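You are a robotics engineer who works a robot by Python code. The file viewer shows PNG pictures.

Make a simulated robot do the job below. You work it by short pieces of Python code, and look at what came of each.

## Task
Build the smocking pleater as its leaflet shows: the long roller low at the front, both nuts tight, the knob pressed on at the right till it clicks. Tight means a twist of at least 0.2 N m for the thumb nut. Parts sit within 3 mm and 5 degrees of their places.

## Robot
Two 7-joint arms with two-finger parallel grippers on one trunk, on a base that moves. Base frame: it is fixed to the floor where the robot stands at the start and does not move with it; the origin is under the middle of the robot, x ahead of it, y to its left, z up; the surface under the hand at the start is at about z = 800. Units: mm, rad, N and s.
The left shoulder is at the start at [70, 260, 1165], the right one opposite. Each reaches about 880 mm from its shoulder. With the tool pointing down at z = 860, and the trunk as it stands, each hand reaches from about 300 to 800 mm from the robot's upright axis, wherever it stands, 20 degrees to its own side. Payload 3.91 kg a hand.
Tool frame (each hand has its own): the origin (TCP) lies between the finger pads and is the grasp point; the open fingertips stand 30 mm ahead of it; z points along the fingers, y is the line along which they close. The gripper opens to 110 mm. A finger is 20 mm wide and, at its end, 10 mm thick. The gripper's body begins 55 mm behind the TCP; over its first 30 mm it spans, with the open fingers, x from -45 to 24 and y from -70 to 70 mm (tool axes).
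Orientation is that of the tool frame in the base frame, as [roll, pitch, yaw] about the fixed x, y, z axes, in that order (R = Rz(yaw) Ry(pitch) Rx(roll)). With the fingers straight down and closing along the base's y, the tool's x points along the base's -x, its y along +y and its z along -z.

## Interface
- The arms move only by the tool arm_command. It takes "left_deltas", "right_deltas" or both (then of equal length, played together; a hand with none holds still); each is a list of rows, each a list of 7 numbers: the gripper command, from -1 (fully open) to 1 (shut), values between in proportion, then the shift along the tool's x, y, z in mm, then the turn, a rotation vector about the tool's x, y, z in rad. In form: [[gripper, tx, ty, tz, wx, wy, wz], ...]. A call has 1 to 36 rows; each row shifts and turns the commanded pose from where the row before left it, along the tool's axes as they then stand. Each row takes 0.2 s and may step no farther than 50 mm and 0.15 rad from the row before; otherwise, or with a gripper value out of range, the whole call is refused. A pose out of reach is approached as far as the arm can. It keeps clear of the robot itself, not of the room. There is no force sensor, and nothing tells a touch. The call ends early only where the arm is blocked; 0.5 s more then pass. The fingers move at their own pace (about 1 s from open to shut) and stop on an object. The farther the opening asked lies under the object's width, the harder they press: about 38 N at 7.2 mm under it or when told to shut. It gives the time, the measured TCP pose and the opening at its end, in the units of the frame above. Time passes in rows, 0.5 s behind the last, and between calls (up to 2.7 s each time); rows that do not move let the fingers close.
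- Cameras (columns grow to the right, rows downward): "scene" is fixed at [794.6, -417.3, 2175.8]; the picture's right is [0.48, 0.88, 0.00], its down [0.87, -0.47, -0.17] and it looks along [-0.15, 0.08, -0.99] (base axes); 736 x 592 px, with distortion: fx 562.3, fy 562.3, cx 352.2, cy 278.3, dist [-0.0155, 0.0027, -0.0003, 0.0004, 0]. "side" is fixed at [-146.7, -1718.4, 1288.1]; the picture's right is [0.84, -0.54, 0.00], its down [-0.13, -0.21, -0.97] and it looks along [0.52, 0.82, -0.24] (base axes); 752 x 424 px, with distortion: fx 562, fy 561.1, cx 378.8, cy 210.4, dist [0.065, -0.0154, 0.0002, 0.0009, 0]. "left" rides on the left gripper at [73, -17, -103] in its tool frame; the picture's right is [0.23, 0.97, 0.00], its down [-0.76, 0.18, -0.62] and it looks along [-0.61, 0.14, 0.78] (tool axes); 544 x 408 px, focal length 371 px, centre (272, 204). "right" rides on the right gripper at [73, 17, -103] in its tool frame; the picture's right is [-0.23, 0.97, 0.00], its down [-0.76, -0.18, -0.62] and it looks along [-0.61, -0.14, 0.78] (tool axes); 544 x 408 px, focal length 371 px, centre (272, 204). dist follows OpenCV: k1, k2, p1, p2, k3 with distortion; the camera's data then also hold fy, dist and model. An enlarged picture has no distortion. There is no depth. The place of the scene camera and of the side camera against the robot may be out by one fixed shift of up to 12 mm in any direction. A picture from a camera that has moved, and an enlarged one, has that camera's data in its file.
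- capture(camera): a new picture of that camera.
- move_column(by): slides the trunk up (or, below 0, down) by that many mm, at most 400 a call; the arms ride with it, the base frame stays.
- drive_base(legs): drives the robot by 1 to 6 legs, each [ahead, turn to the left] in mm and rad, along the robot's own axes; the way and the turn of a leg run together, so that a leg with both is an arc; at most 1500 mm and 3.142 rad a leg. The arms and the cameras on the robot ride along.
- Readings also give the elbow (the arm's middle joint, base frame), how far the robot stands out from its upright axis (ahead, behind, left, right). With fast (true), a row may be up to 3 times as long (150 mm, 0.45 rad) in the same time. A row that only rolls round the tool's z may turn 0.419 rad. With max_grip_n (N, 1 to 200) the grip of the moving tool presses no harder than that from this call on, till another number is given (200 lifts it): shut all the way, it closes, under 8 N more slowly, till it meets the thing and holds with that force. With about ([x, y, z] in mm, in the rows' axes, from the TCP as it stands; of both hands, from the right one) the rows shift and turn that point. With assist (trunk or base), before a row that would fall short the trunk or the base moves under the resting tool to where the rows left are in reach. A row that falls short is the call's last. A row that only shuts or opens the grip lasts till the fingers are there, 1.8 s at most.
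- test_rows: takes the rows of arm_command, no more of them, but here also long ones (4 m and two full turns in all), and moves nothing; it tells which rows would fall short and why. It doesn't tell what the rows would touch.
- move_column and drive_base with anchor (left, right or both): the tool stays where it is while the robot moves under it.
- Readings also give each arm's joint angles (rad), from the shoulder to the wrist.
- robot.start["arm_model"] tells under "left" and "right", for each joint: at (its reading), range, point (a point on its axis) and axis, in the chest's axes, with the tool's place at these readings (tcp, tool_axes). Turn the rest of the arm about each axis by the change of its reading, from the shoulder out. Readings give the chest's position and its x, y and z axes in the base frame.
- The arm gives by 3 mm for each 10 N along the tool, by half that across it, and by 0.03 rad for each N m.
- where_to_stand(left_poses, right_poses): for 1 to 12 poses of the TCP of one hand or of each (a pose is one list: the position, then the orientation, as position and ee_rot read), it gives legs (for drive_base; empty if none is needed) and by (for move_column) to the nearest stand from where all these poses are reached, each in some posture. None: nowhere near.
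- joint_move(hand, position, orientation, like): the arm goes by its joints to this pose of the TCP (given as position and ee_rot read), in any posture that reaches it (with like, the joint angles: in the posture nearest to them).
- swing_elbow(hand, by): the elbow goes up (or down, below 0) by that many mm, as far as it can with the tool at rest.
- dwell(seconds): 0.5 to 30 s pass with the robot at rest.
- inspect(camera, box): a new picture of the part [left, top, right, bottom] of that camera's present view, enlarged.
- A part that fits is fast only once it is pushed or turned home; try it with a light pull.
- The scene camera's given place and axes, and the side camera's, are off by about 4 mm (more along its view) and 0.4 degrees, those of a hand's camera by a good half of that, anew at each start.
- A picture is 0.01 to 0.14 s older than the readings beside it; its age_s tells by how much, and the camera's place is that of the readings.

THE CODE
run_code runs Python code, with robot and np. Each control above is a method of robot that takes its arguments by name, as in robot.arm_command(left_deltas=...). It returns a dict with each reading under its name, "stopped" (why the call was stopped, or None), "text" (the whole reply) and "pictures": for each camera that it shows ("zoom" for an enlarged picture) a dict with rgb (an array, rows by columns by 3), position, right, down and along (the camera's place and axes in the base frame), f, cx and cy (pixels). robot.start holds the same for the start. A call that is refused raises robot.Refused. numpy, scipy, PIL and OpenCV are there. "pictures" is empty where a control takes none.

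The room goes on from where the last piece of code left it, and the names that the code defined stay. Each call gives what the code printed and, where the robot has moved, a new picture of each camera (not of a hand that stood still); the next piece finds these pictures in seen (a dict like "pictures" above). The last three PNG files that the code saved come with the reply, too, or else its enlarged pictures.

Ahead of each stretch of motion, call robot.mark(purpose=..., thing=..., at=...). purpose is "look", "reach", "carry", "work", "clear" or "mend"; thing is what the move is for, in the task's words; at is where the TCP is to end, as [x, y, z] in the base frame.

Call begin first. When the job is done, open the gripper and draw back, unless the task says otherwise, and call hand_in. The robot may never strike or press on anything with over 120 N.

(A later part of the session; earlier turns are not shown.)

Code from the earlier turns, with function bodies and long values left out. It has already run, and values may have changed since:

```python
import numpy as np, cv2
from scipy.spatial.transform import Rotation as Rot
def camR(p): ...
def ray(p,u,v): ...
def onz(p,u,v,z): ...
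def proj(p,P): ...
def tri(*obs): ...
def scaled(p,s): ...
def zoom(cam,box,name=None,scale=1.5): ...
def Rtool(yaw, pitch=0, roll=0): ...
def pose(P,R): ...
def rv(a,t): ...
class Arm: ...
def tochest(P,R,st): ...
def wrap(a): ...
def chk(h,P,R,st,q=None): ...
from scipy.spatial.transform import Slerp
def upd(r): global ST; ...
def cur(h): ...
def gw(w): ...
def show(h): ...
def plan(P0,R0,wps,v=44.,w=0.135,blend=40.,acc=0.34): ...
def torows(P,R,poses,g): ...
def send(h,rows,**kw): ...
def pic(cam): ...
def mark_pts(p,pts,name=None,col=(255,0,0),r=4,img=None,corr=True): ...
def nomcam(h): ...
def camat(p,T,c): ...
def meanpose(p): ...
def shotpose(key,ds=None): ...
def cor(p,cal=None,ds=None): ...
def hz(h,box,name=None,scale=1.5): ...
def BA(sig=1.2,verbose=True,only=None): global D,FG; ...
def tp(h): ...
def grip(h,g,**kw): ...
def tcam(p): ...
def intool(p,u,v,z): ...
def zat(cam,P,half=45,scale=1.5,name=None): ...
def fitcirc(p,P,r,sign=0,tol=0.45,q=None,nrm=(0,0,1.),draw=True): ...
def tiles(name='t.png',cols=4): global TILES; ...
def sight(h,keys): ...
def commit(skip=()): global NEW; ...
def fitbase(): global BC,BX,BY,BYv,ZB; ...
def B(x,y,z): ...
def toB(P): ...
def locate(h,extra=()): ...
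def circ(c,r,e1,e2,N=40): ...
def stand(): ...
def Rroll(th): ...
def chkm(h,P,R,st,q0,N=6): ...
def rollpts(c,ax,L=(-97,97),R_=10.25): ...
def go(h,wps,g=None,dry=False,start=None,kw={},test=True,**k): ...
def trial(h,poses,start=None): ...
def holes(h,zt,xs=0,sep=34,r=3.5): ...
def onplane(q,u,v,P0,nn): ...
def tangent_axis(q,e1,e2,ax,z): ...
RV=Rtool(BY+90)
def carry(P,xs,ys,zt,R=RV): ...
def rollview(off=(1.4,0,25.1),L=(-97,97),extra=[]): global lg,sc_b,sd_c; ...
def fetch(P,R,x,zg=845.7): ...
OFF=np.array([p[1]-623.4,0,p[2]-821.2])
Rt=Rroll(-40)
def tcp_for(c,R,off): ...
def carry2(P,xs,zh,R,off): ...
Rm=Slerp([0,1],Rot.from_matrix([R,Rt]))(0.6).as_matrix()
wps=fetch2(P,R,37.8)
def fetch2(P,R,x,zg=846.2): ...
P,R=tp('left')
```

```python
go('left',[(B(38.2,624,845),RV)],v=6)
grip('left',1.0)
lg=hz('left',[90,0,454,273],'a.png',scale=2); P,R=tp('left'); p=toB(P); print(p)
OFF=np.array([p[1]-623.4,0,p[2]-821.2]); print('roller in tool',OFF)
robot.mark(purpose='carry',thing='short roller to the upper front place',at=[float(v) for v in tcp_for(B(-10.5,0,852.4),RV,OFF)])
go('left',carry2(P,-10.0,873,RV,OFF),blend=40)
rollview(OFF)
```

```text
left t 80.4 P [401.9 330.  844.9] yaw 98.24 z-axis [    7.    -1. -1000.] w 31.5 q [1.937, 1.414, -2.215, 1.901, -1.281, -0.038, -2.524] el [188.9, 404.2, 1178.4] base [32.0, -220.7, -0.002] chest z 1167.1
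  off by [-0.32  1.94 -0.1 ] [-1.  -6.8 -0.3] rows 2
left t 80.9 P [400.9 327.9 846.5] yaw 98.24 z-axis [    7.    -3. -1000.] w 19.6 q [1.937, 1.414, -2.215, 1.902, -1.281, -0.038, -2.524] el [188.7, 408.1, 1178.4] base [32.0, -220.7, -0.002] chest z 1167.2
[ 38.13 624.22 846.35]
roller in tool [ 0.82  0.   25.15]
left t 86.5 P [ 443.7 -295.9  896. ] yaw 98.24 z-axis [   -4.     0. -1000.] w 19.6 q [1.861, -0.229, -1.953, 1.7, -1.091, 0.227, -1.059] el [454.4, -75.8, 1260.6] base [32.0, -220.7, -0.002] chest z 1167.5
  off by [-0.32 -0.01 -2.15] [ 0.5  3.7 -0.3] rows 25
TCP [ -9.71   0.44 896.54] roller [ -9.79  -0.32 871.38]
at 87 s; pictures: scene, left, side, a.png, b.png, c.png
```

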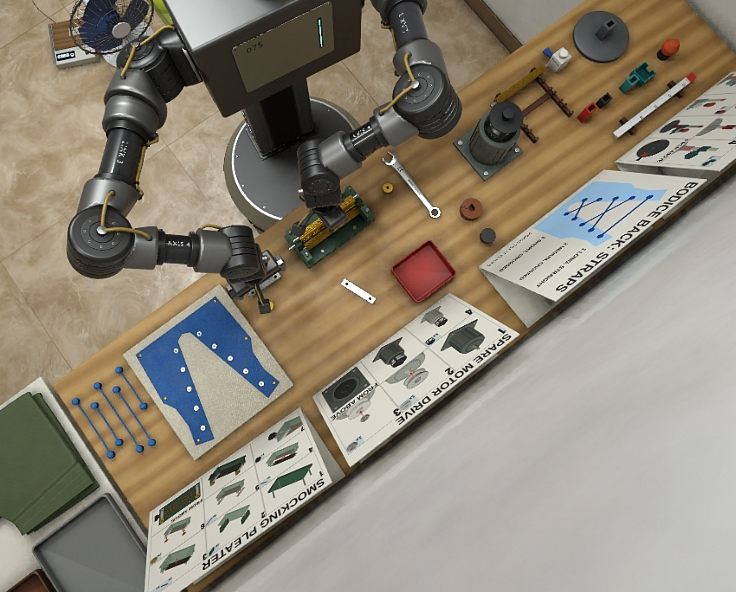

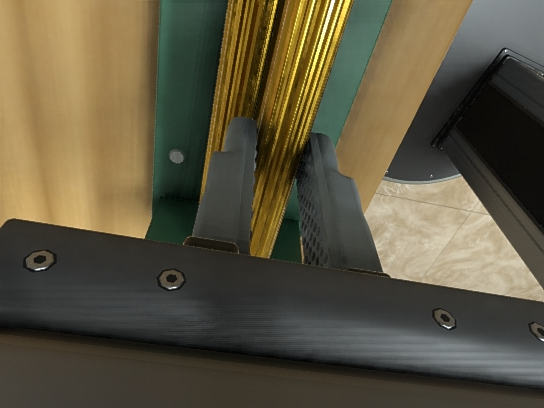

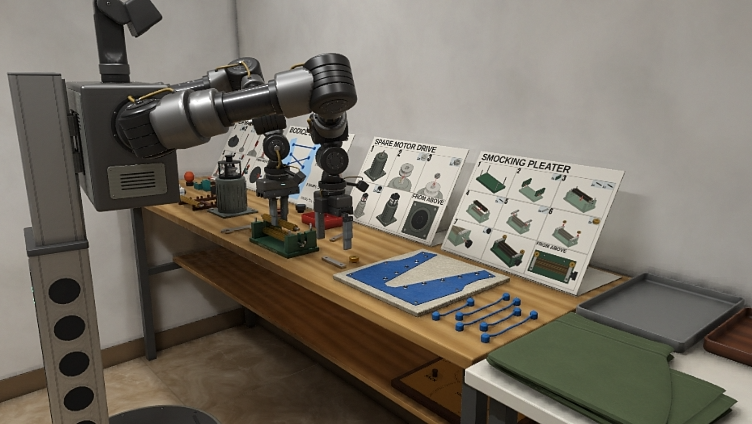

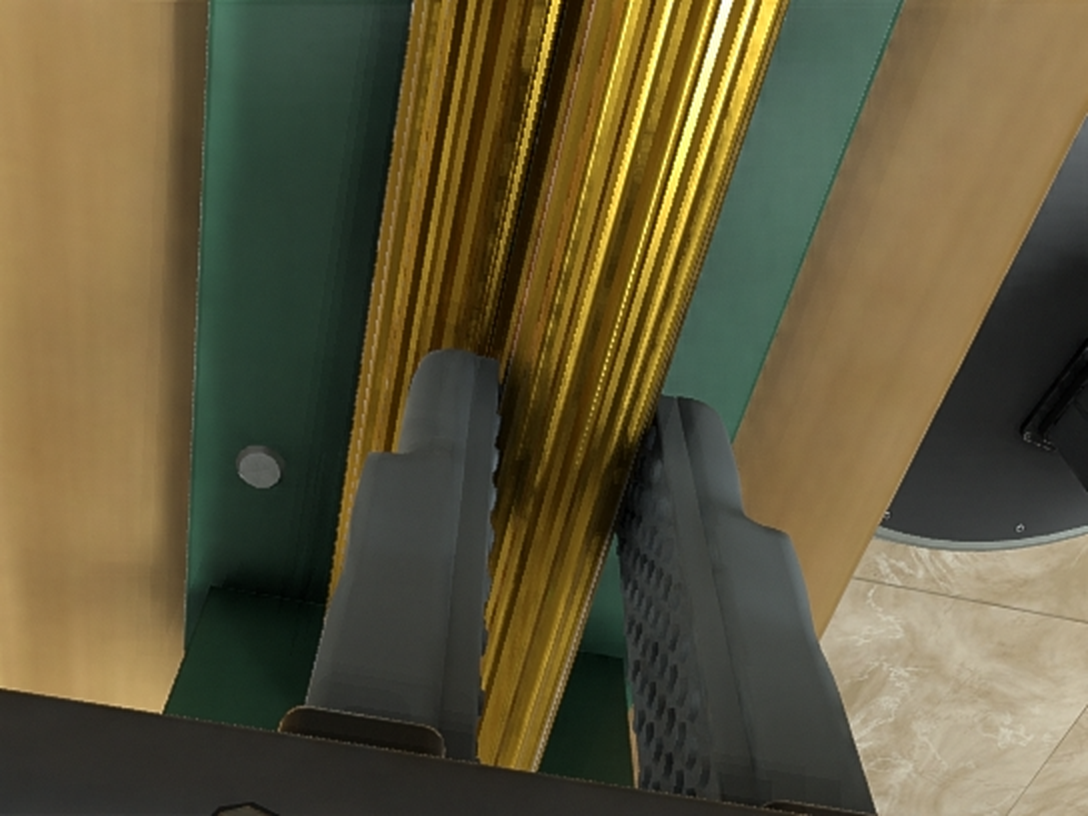

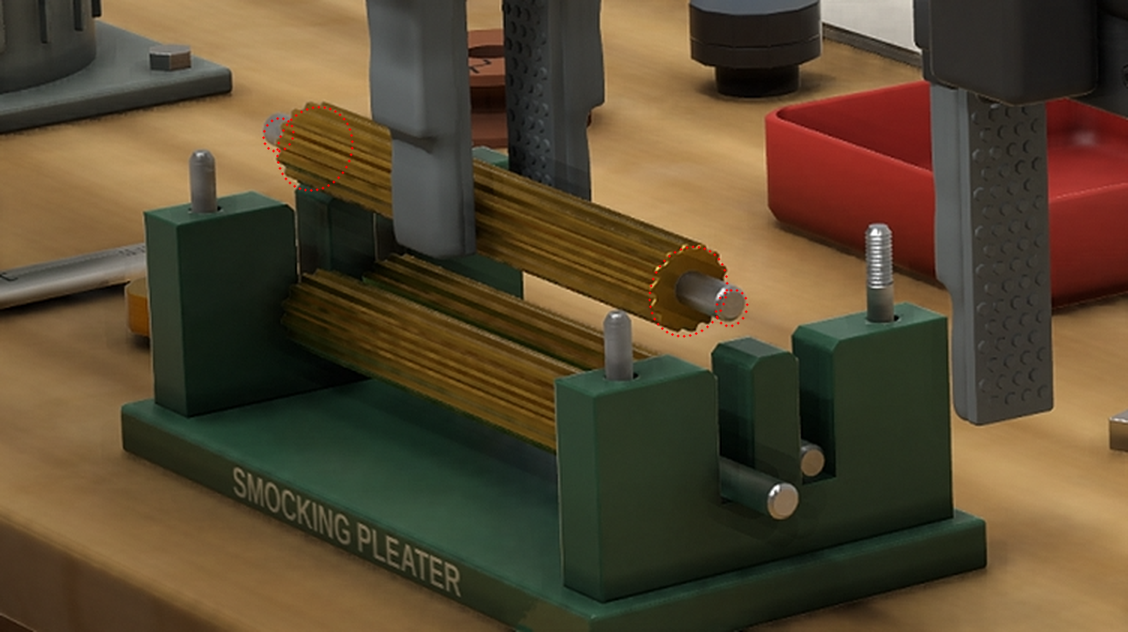

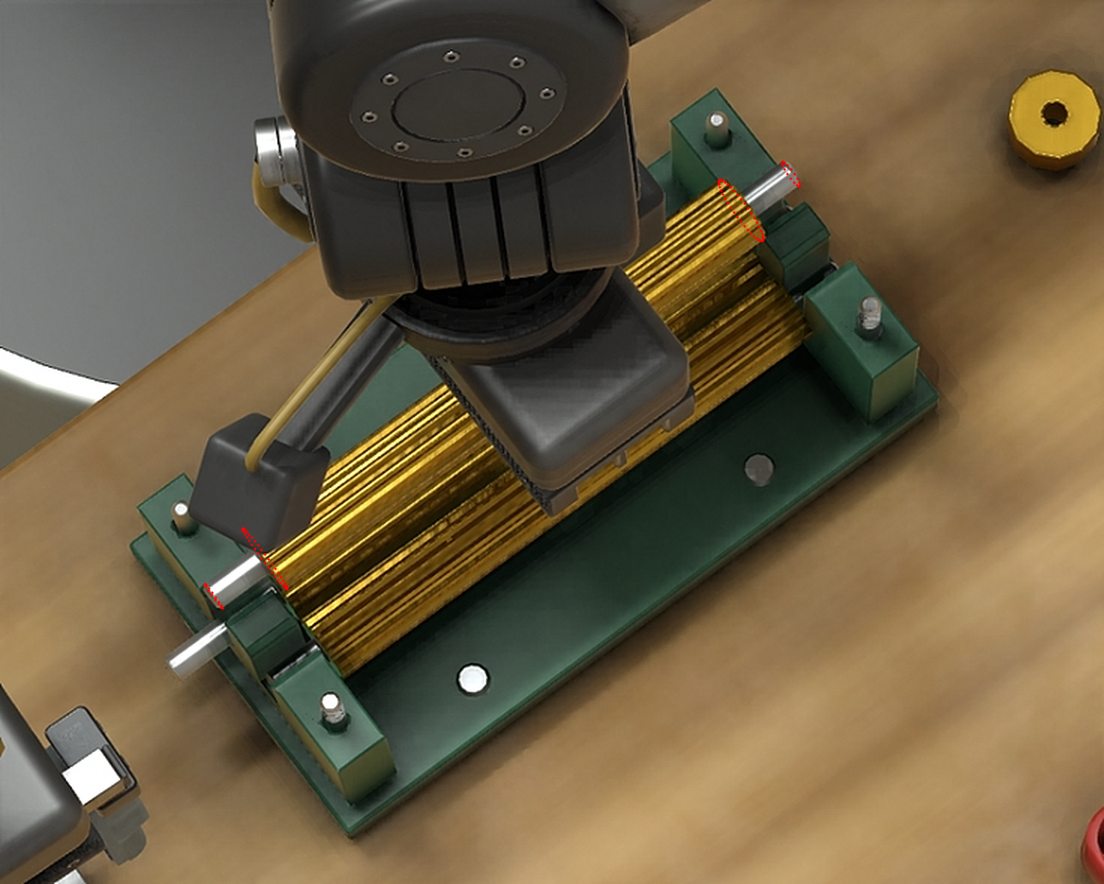

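```python
P,R=tp('left')
go('left',[(P-0.6*BX-0.4*BYv+[0,0,-19.9],RV)],v=7)
rollview(OFF)
```

```text
left t 87.9 P [ 444.1 -297.4  877.1] yaw 98.24 z-axis [   -4.     0. -1000.] w 19.6 q [1.822, -0.241, -1.981, 1.682, -1.077, 0.195, -1.068] el [453.0, -83.8, 1245.7] base [32.0, -220.7, -0.002] chest z 1167.5
  off by [ 0.32 -1.    0.46] [ 0.5  3.7 -0.3] rows 4
TCP [ -9.66  -0.82 877.64] roller [ -9.77  -1.59 852.49]
at 88 s; pictures: scene, left, side, a.png, b.png, c.png
```

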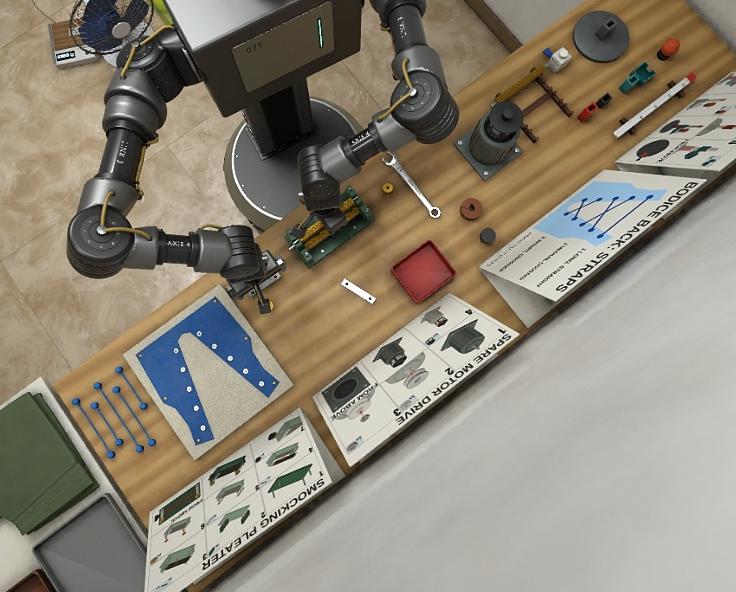

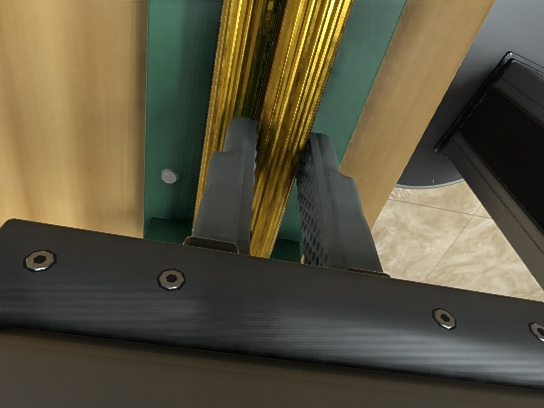

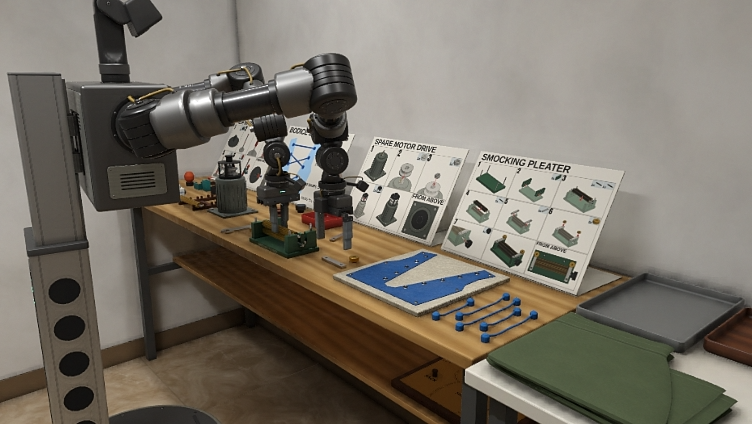

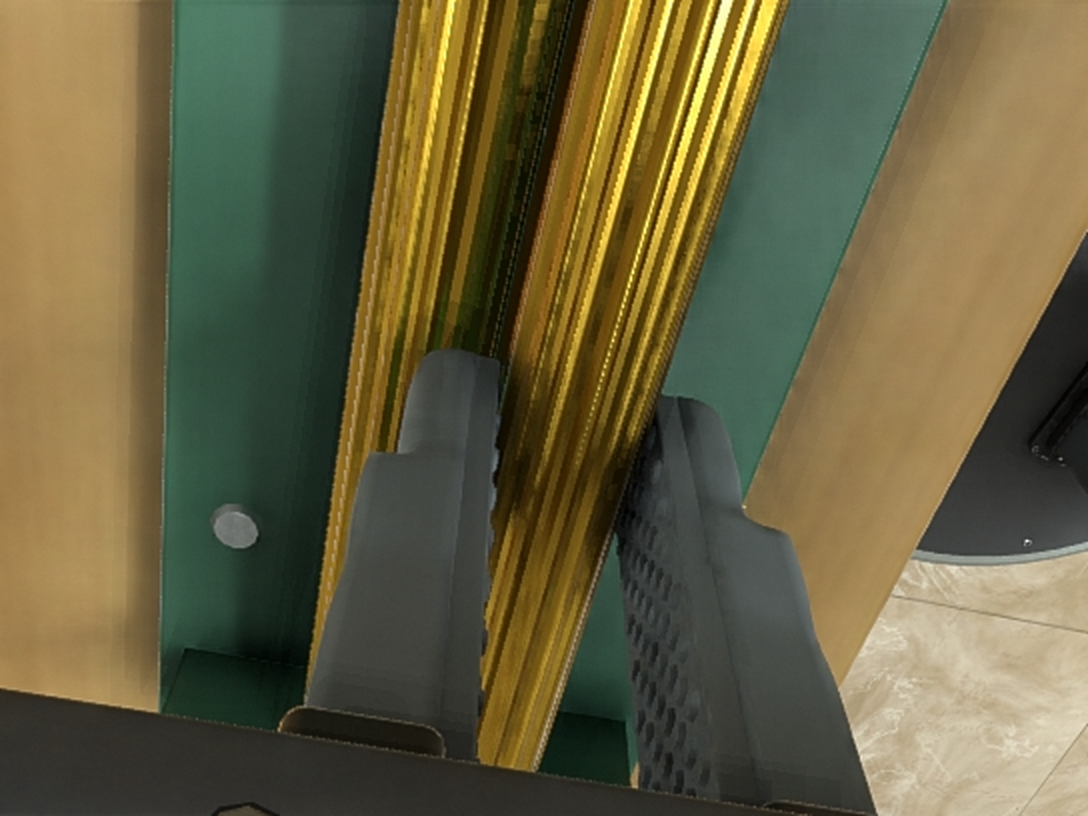

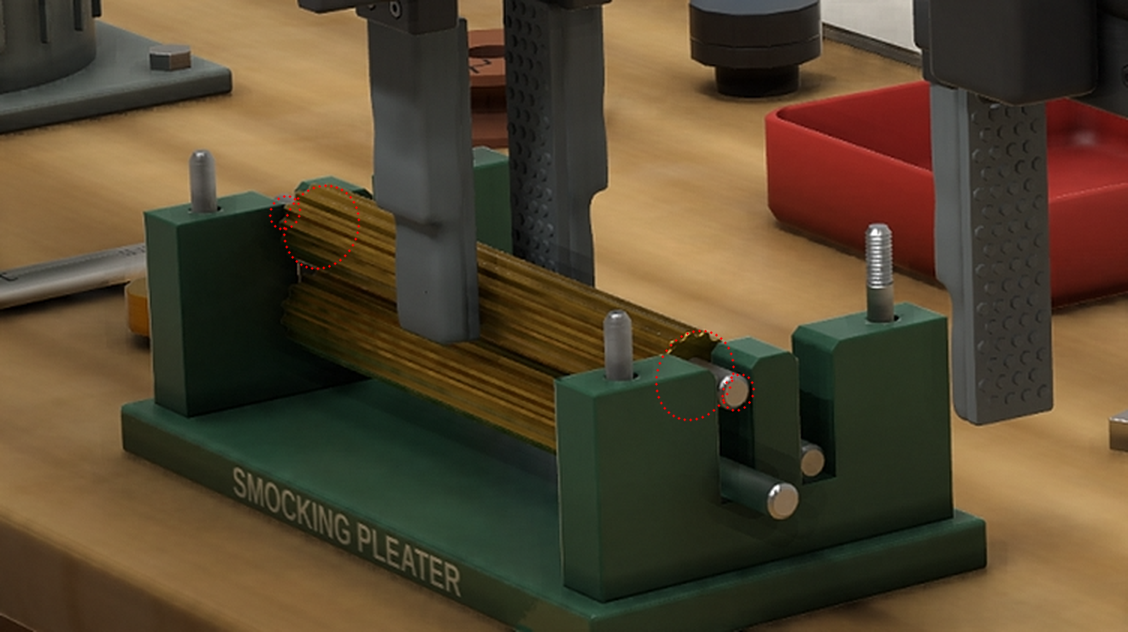

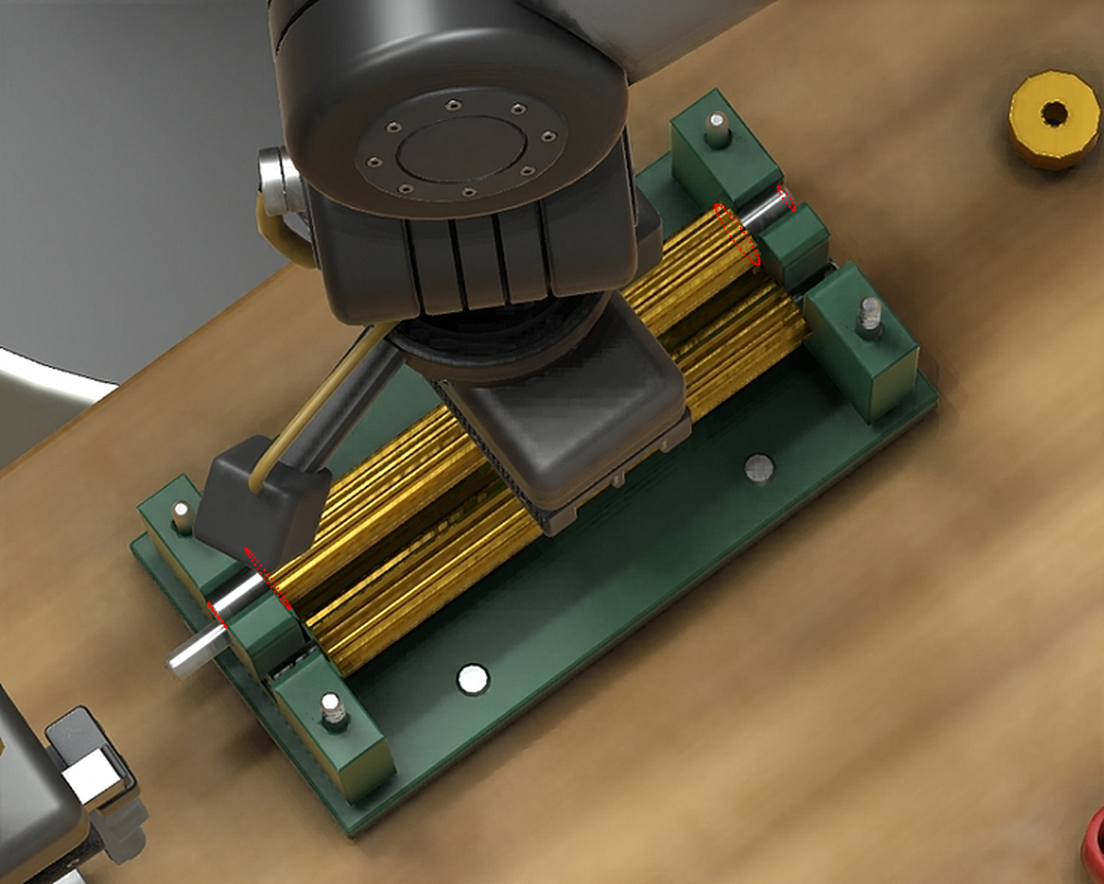

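```python
P,R=tp('left')
wps=[(P+[0,0,70],R),(B(100,330,1052),RV),(B(140,628,1047),RV),(B(-4,624,895),RV),(B(-4,624,845.7),RV,20)]
go('left',wps,dry=True,blend=30)
robot.mark(purpose='clear',thing='short roller',at=[float(v) for v in wps[0][0]])
grip('left',gw(31))
robot.mark(purpose='reach',thing='last short roller',at=[float(v) for v in wps[-1][0]])
go('left',wps,start=(P,R),blend=30)
lg=hz('left',[90,0,454,273],'a.png',scale=2); P,R=tp('left'); print(toB(P))
```

```text
26 rows left hand would fall short: row 22 (row 22: joint 3, 5 at its end (1 is at the shoulder); short by 31.0 mm and 0.0 rad; another posture of the arm reaches the last pose; with assist the robot looks for a place from which the rows are in reach)
left t 88.8 P [ 443.7 -297.4  877.1] yaw 98.24 z-axis [   -4.     0. -1000.] w 31.2 q [1.822, -0.241, -1.981, 1.682, -1.077, 0.195, -1.068] el [453.0, -83.8, 1245.7] base [32.0, -220.7, -0.002] chest z 1167.6
Traceback (most recent call last):
  File "code55", line 8, in <module>
    go('left',wps,start=(P,R),blend=30)
    ~~^^^^^^^^^^^^^^^^^^^^^^^^^^^^^^^^^
  File "code33", line 8, in go
    if 'every row is in reach' not in t: raise RuntimeError(t)
                                         ^^^^^^^^^^^^^^^^^^^^^
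RuntimeError: left hand would fall short: row 22 (row 22: joint 3, 5 at its end (1 is at the shoulder); short by 31.0 mm and 0.0 rad; another posture of the arm reaches the last pose; with assist the robot looks for a place from which the rows are in reach)
at 89 s; pictures: scene, left, side
```

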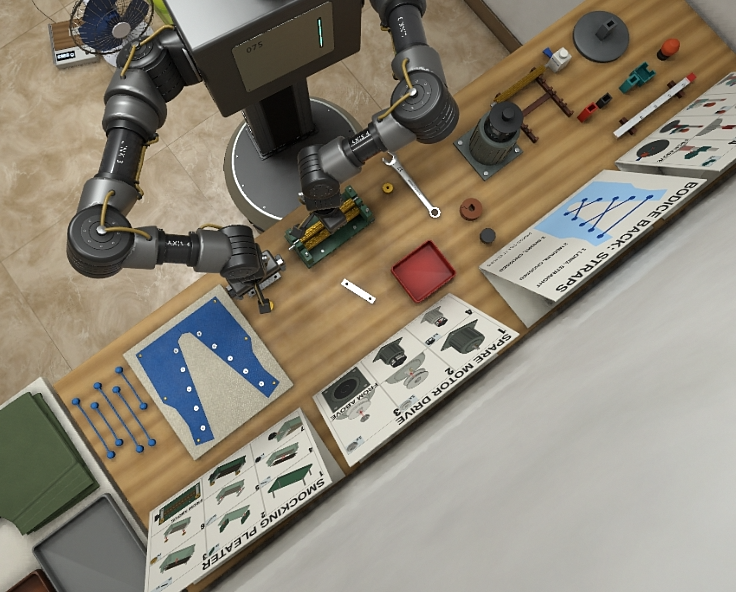

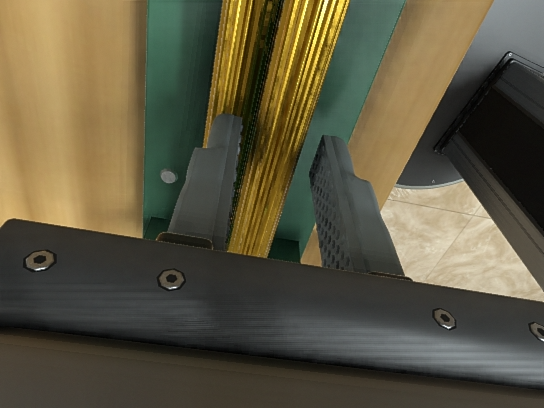

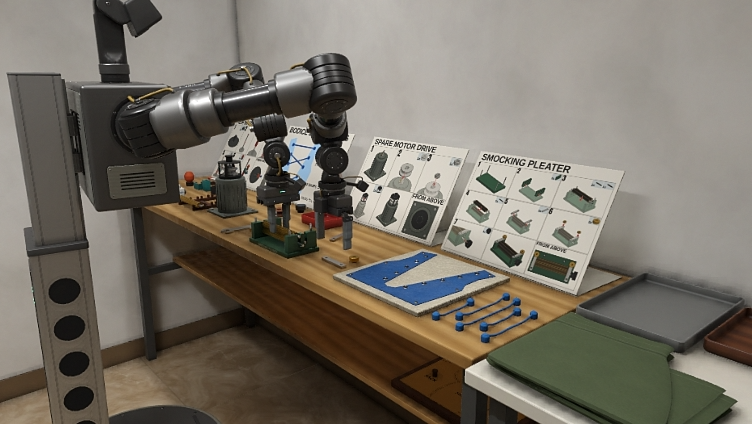

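```python
for a,b in [((80,910),(-4,872)),((70,900),(-4,868)),((60,890),(-4,866))]:
    wps=[(P+[0,0,70],R),(B(100,330,1052),RV),(B(140,628,1047),RV),(B(a[0],624,a[1]),RV),(B(b[0],624,b[1]),RV),(B(-4,624,845.7),RV,15)]
    go('left',wps,dry=True,blend=25,start=(P,R))
for x,z in [(-4,846),(-4,860),(-4,875),(-4,890),(20,890),(40,900),(60,930),(80,960)]:
    q,ep,er,el=chkm('left',B(x,624,z),RV,stand(),[2.0,1.4,-2.28,1.9,-1.28,0,-2.5]); print(x,z,q,round(ep,1))
```

```text
27 rows every row is in reach
26 rows every row is in reach
26 rows every row is in reach
-4 846 [ 2.03  1.51 -2.28  2.04 -1.33 -0.09 -2.49] 0.0
-4 860 [ 2.07  1.52 -2.26  2.05 -1.39 -0.07 -2.47] 0.0
-4 875 [ 2.11  1.52 -2.24  2.07 -1.45 -0.04 -2.46] 0.0
-4 890 [-0.38  1.69  0.2   2.09 -1.36  0.01 -2.44] 0.0
20 890 [ 2.13  1.46 -2.24  2.   -1.45  0.01 -2.48] 0.0
40 900 [ 2.12  1.41 -2.22  1.94 -1.44  0.04 -2.49] 0.0
60 930 [ 2.3   1.33 -2.38  1.88 -1.43  0.12 -2.5 ] 0.0
80 960 [ 2.4   1.25 -2.47  1.82 -1.42  0.21 -2.52] 0.0
at 89 s; pictures: scene, side
```

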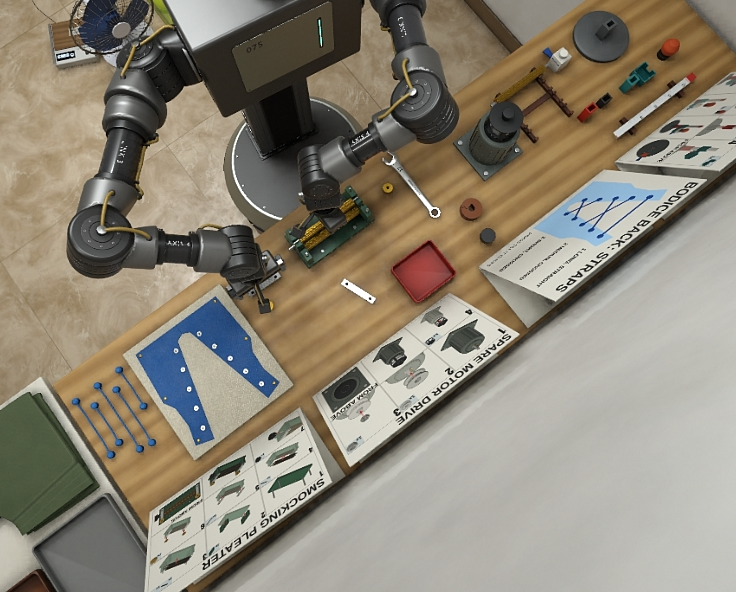

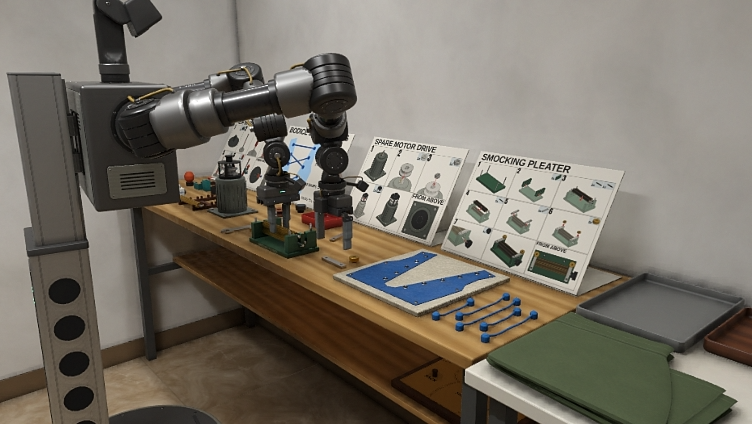

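```python
wps=[(P+[0,0,70],R),(B(100,330,1052),RV),(B(140,628,1047),RV),(B(80,624,910),RV),(B(-4,624,873),RV,30),(B(-4,624,845.7),RV,12)]
go('left',wps,start=(P,R),blend=25)
lg=hz('left',[90,0,454,273],'a.png',scale=2); P,R=tp('left'); print(toB(P))
```

```text
left t 94.8 P [361.3 322.7 844. ] yaw 98.30 z-axis [    3.    -2. -1000.] w 31.2 q [2.098, 1.517, -2.347, 2.03, -1.332, -0.086, -2.498] el [152.8, 414.3, 1169.2] base [32.0, -220.7, -0.002] chest z 1165.5
  off by [ 0.85  0.7  -1.7 ] [-1.6 -2.9  0.7] rows 28
[ -2.9  624.58 844.22]
at 95 s; pictures: scene, left, side, a.png
```

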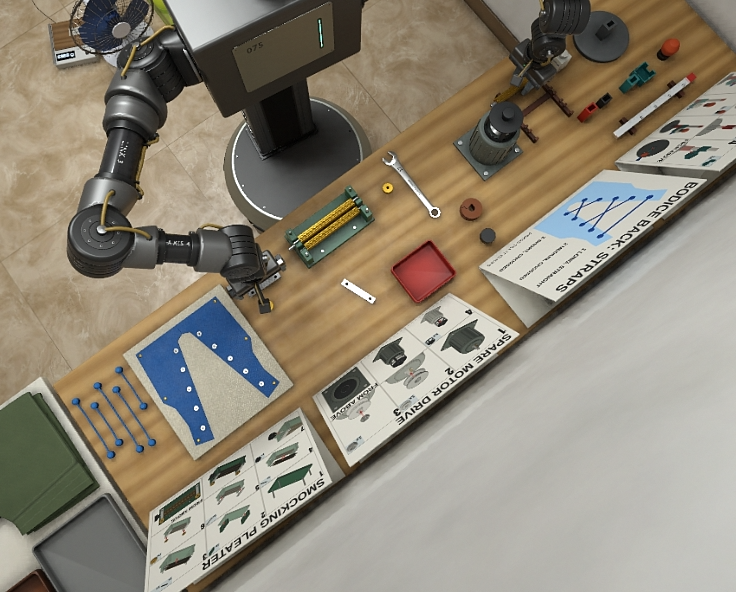

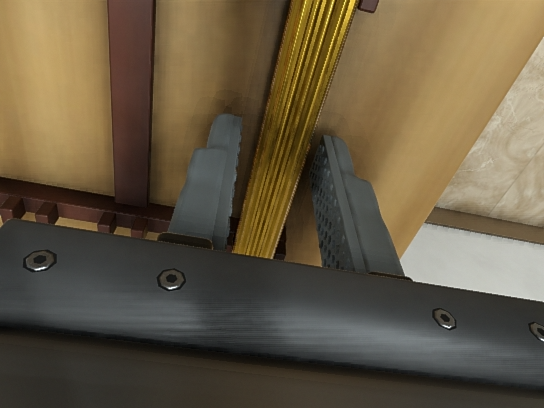

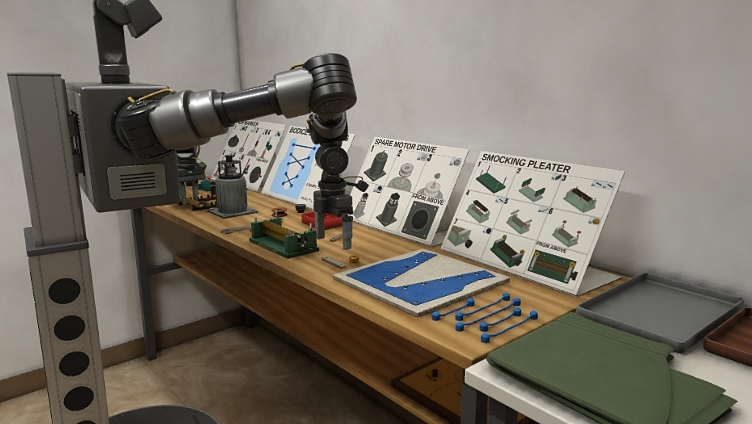

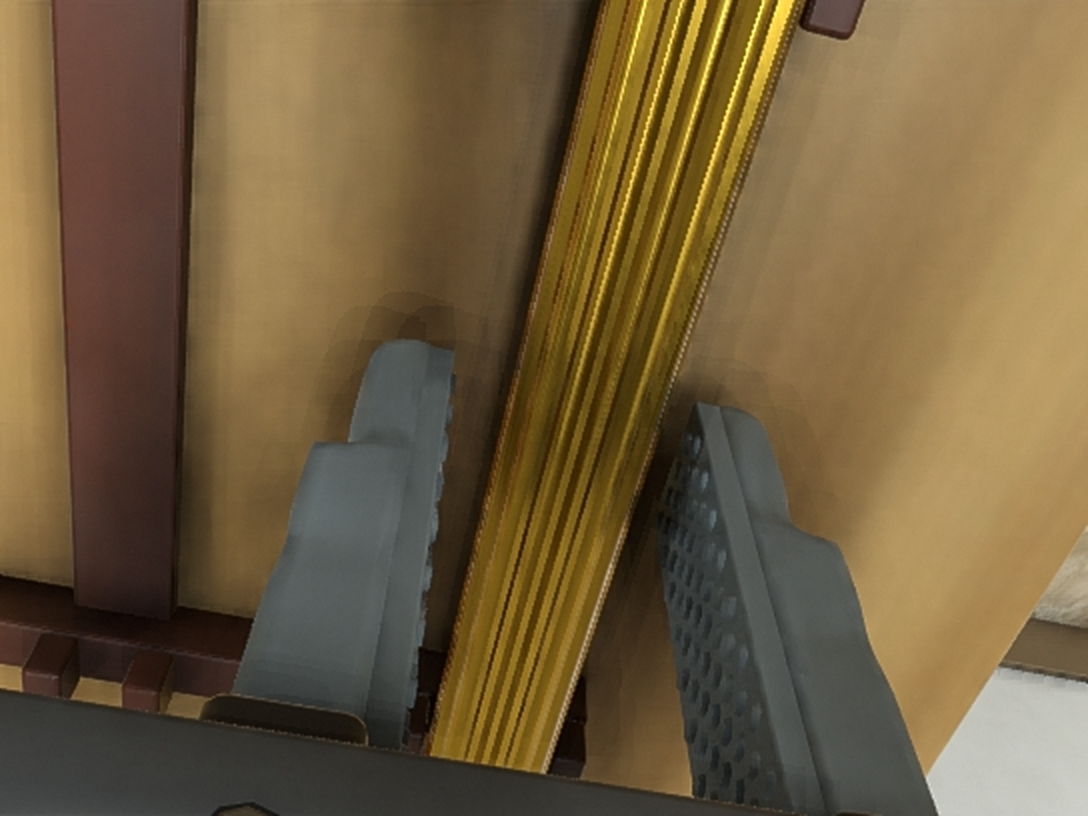

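```python
go('left',[(B(-4.2,624.3,846.4),RV)],v=6)
grip('left',1.0)
lg=hz('left',[90,0,454,273],'a.png',scale=2); P,R=tp('left'); p=toB(P); print(p)
OFF=np.array([p[1]-623.2,0,p[2]-821.2]); print('roller in tool',OFF)
wps=carry2(P,10.8,874,Rt,OFF)
wps=[(B(p[0],p[1]-1,p[2]+25),RV,20),(B(80,626,915),RV)]+wps[1:]
go('left',wps,blend=25,dry=True);
```

```text
left t 95.4 P [360.6 322.3 845.6] yaw 98.18 z-axis [    3.    -2. -1000.] w 31.2 q [2.105, 1.524, -2.342, 2.039, -1.342, -0.086, -2.494] el [150.3, 413.8, 1166.7] base [32.0, -220.7, -0.002] chest z 1165.5
  off by [ 0.39  0.03 -0.8 ] [-1.6 -2.9 -1.3] rows 1
left t 95.9 P [360.8 322.3 845.5] yaw 98.18 z-axis [    3.    -2. -1000.] w 19.6 q [2.103, 1.524, -2.342, 2.037, -1.342, -0.086, -2.496] el [150.3, 413.8, 1166.7] base [32.0, -220.7, -0.002] chest z 1165.5
[ -3.58 624.88 845.97]
roller in tool [ 1.68  0.   24.77]
26 rows every row is in reach
at 96 s; pictures: scene, left, side, a.png
```

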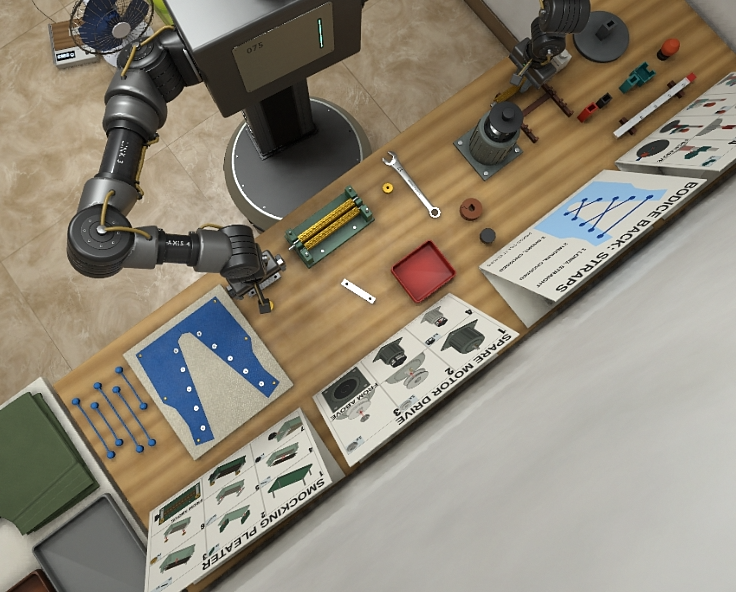

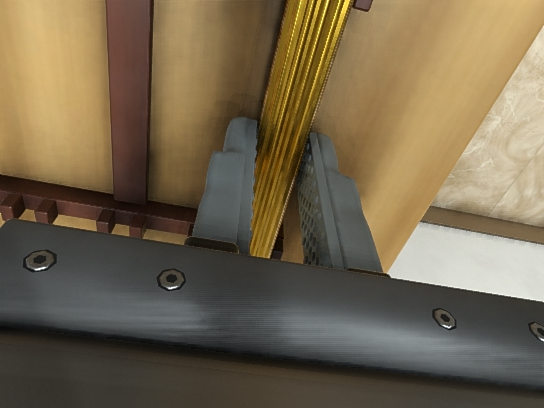

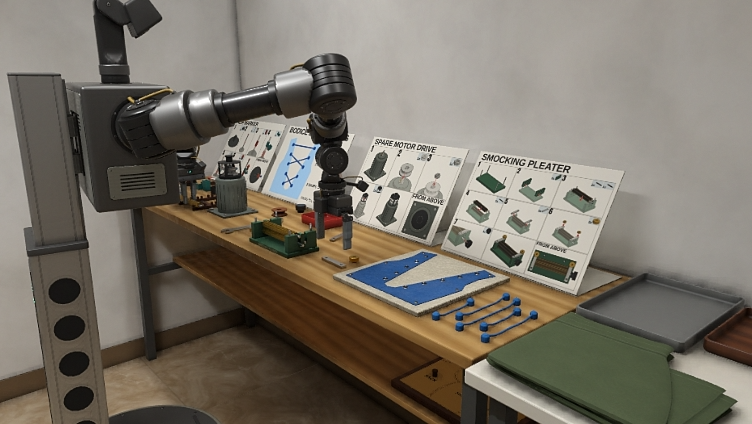

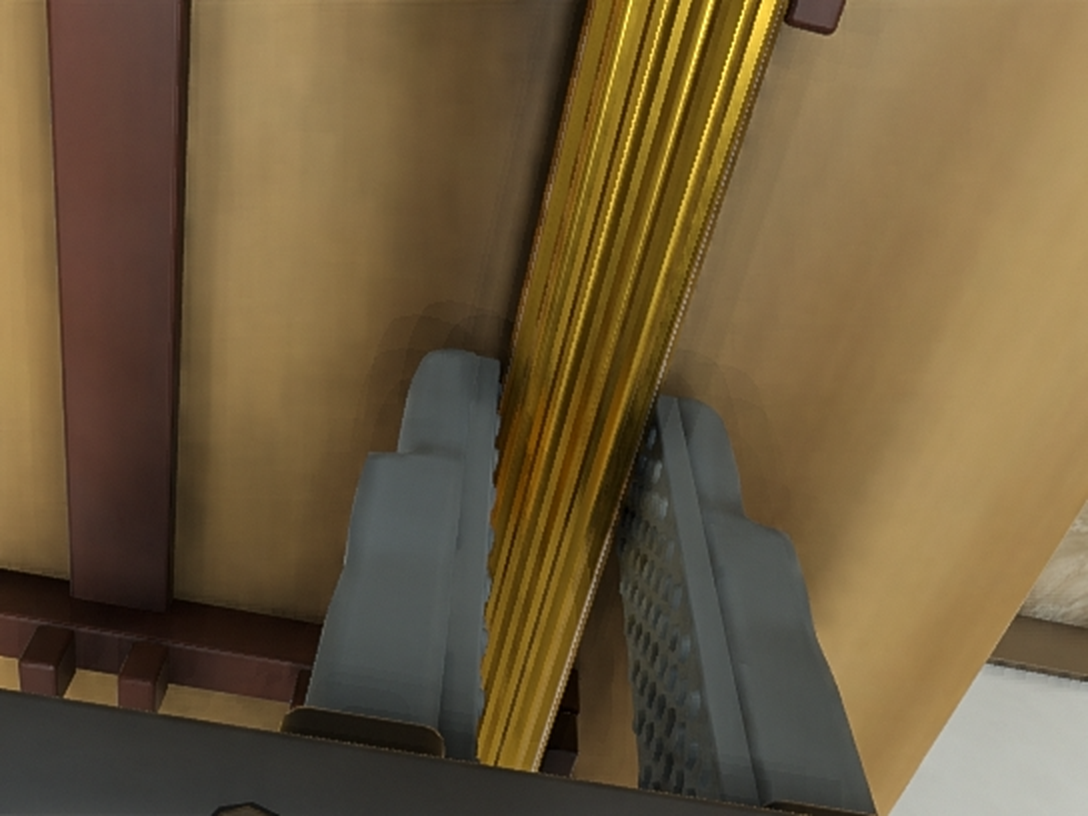

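```python
robot.mark(purpose='carry',thing='short roller to the upper back place',at=[float(v) for v in tcp_for(B(10.5,0,855.5),Rt,OFF)])
go('left',wps,blend=25)
rollview(OFF)
```

```text
left t 102.2 P [ 479.9 -288.8  894.1] yaw 98.24 z-axis [-637.  -93. -765.] w 19.6 q [1.723, -0.281, -2.196, 1.037, -1.077, 1.152, -1.62] el [457.9, -93.8, 1199.3] base [32.0, -220.7, -0.002] chest z 1165.5
  off by [-0.34  0.96  1.12] [-1.2  1.3 -0.3] rows 26
TCP [ 27.26   2.48 894.5 ] roller [ 11.3    0.79 875.56]
at 102 s; pictures: scene, left, side, a.png, b.png, c.png
```

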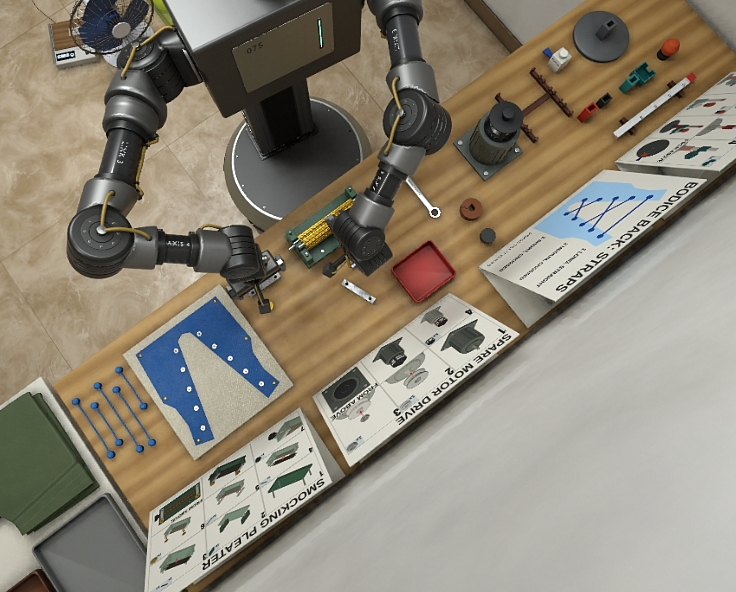

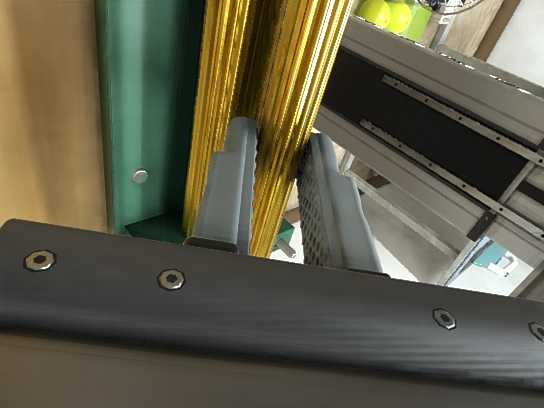

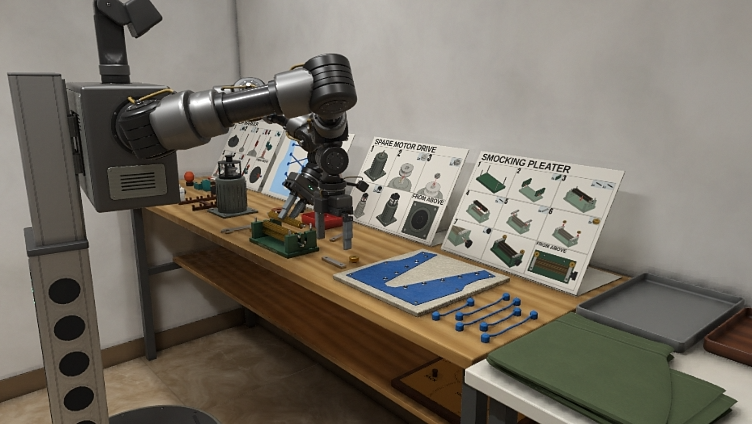

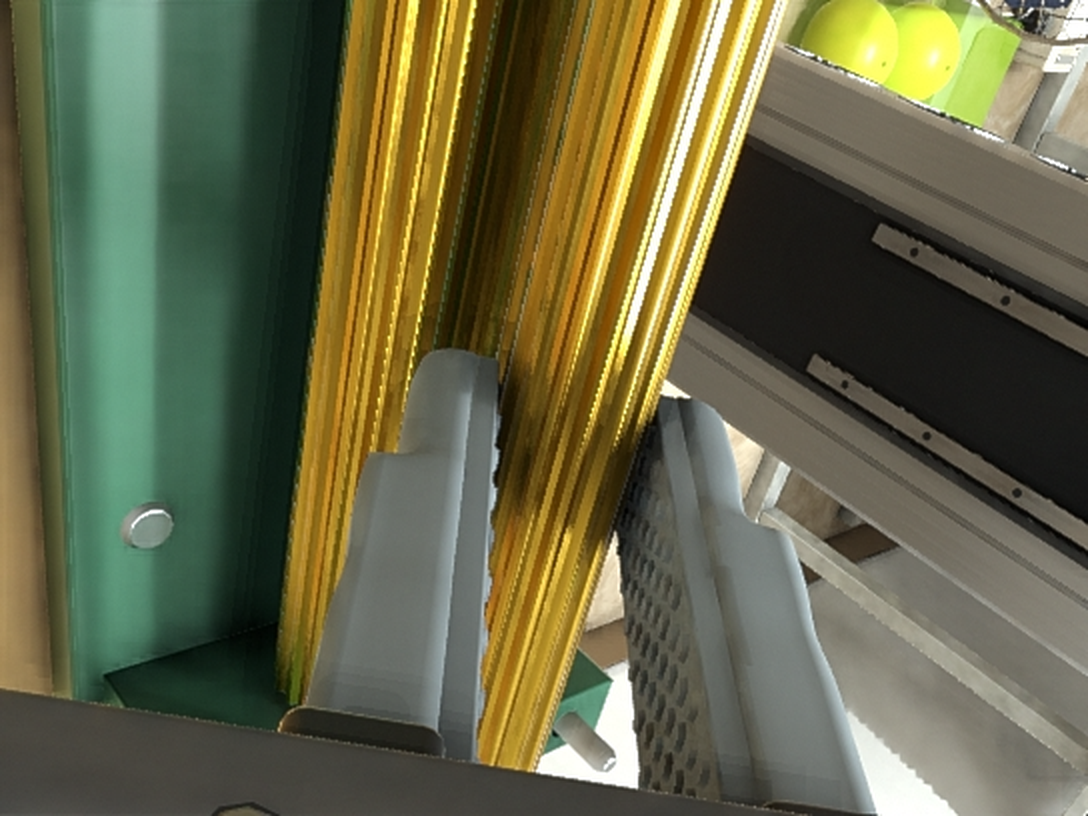

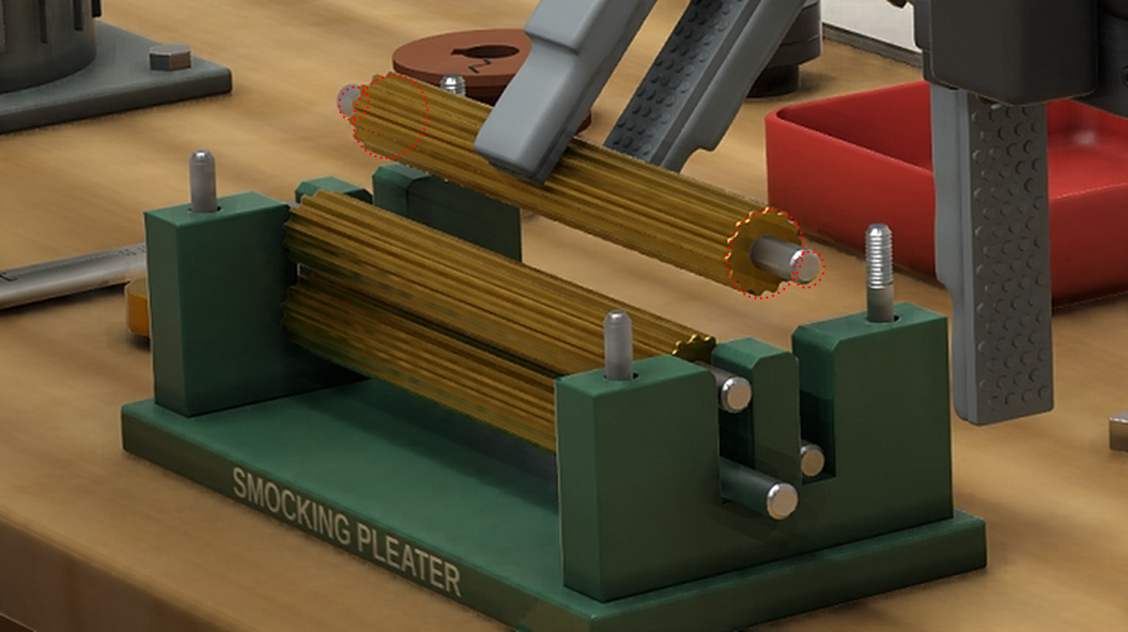

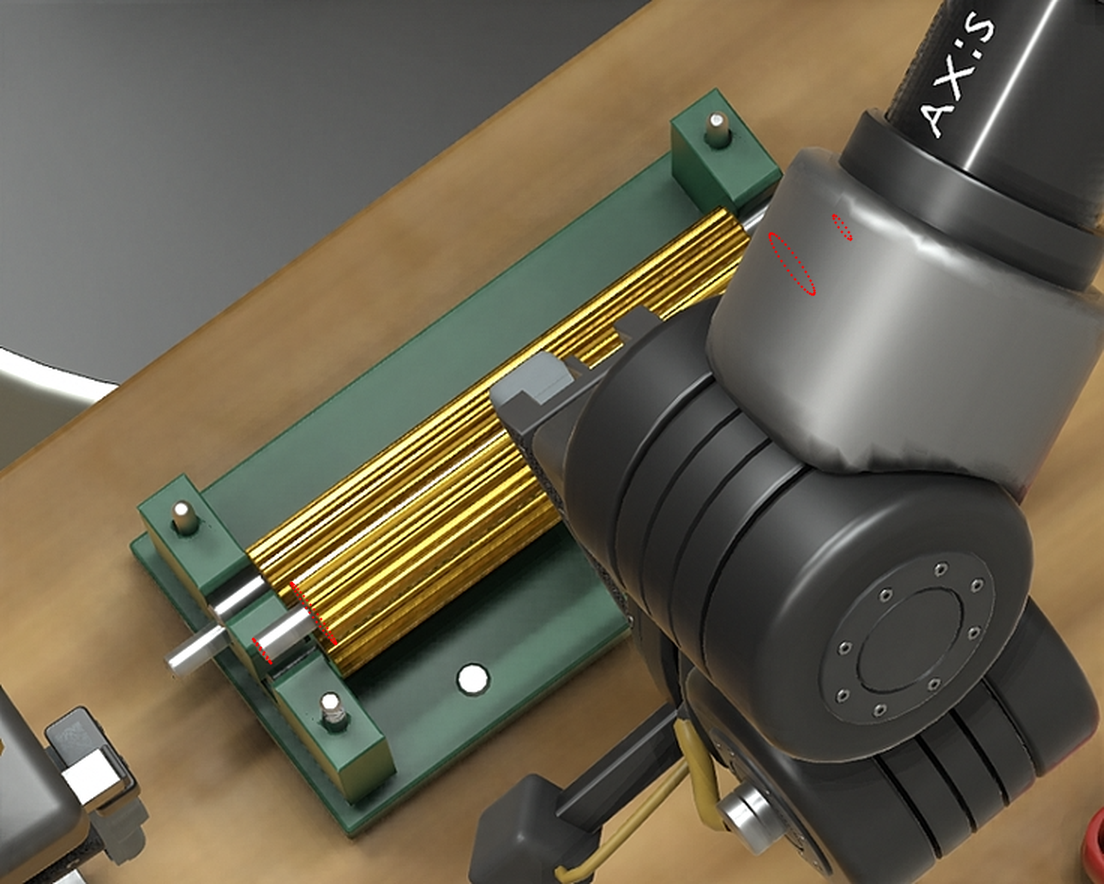

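```python
P,R=tp('left')
d=-0.5*BX-1.0*BYv
go('left',[(P+d+[0,0,-4],Rt),(P+d+[0,0,-20.6],Rt)],v=7,blend=2)
rollview(OFF)
```

```text
left t 103.3 P [ 479.4 -291.5  874.4] yaw 98.24 z-axis [-637.  -93. -765.] w 19.6 q [1.682, -0.302, -2.231, 1.0, -1.049, 1.148, -1.623] el [455.3, -99.1, 1186.5] base [32.0, -220.7, -0.002] chest z 1165.5
  off by [-0.87 -1.84  0.5 ] [-1.2  1.3 -0.3] rows 4
TCP [ 26.33   0.26 874.28] roller [ 10.36  -1.4  855.34]
at 103 s; pictures: scene, left, side, a.png, b.png, c.png
```

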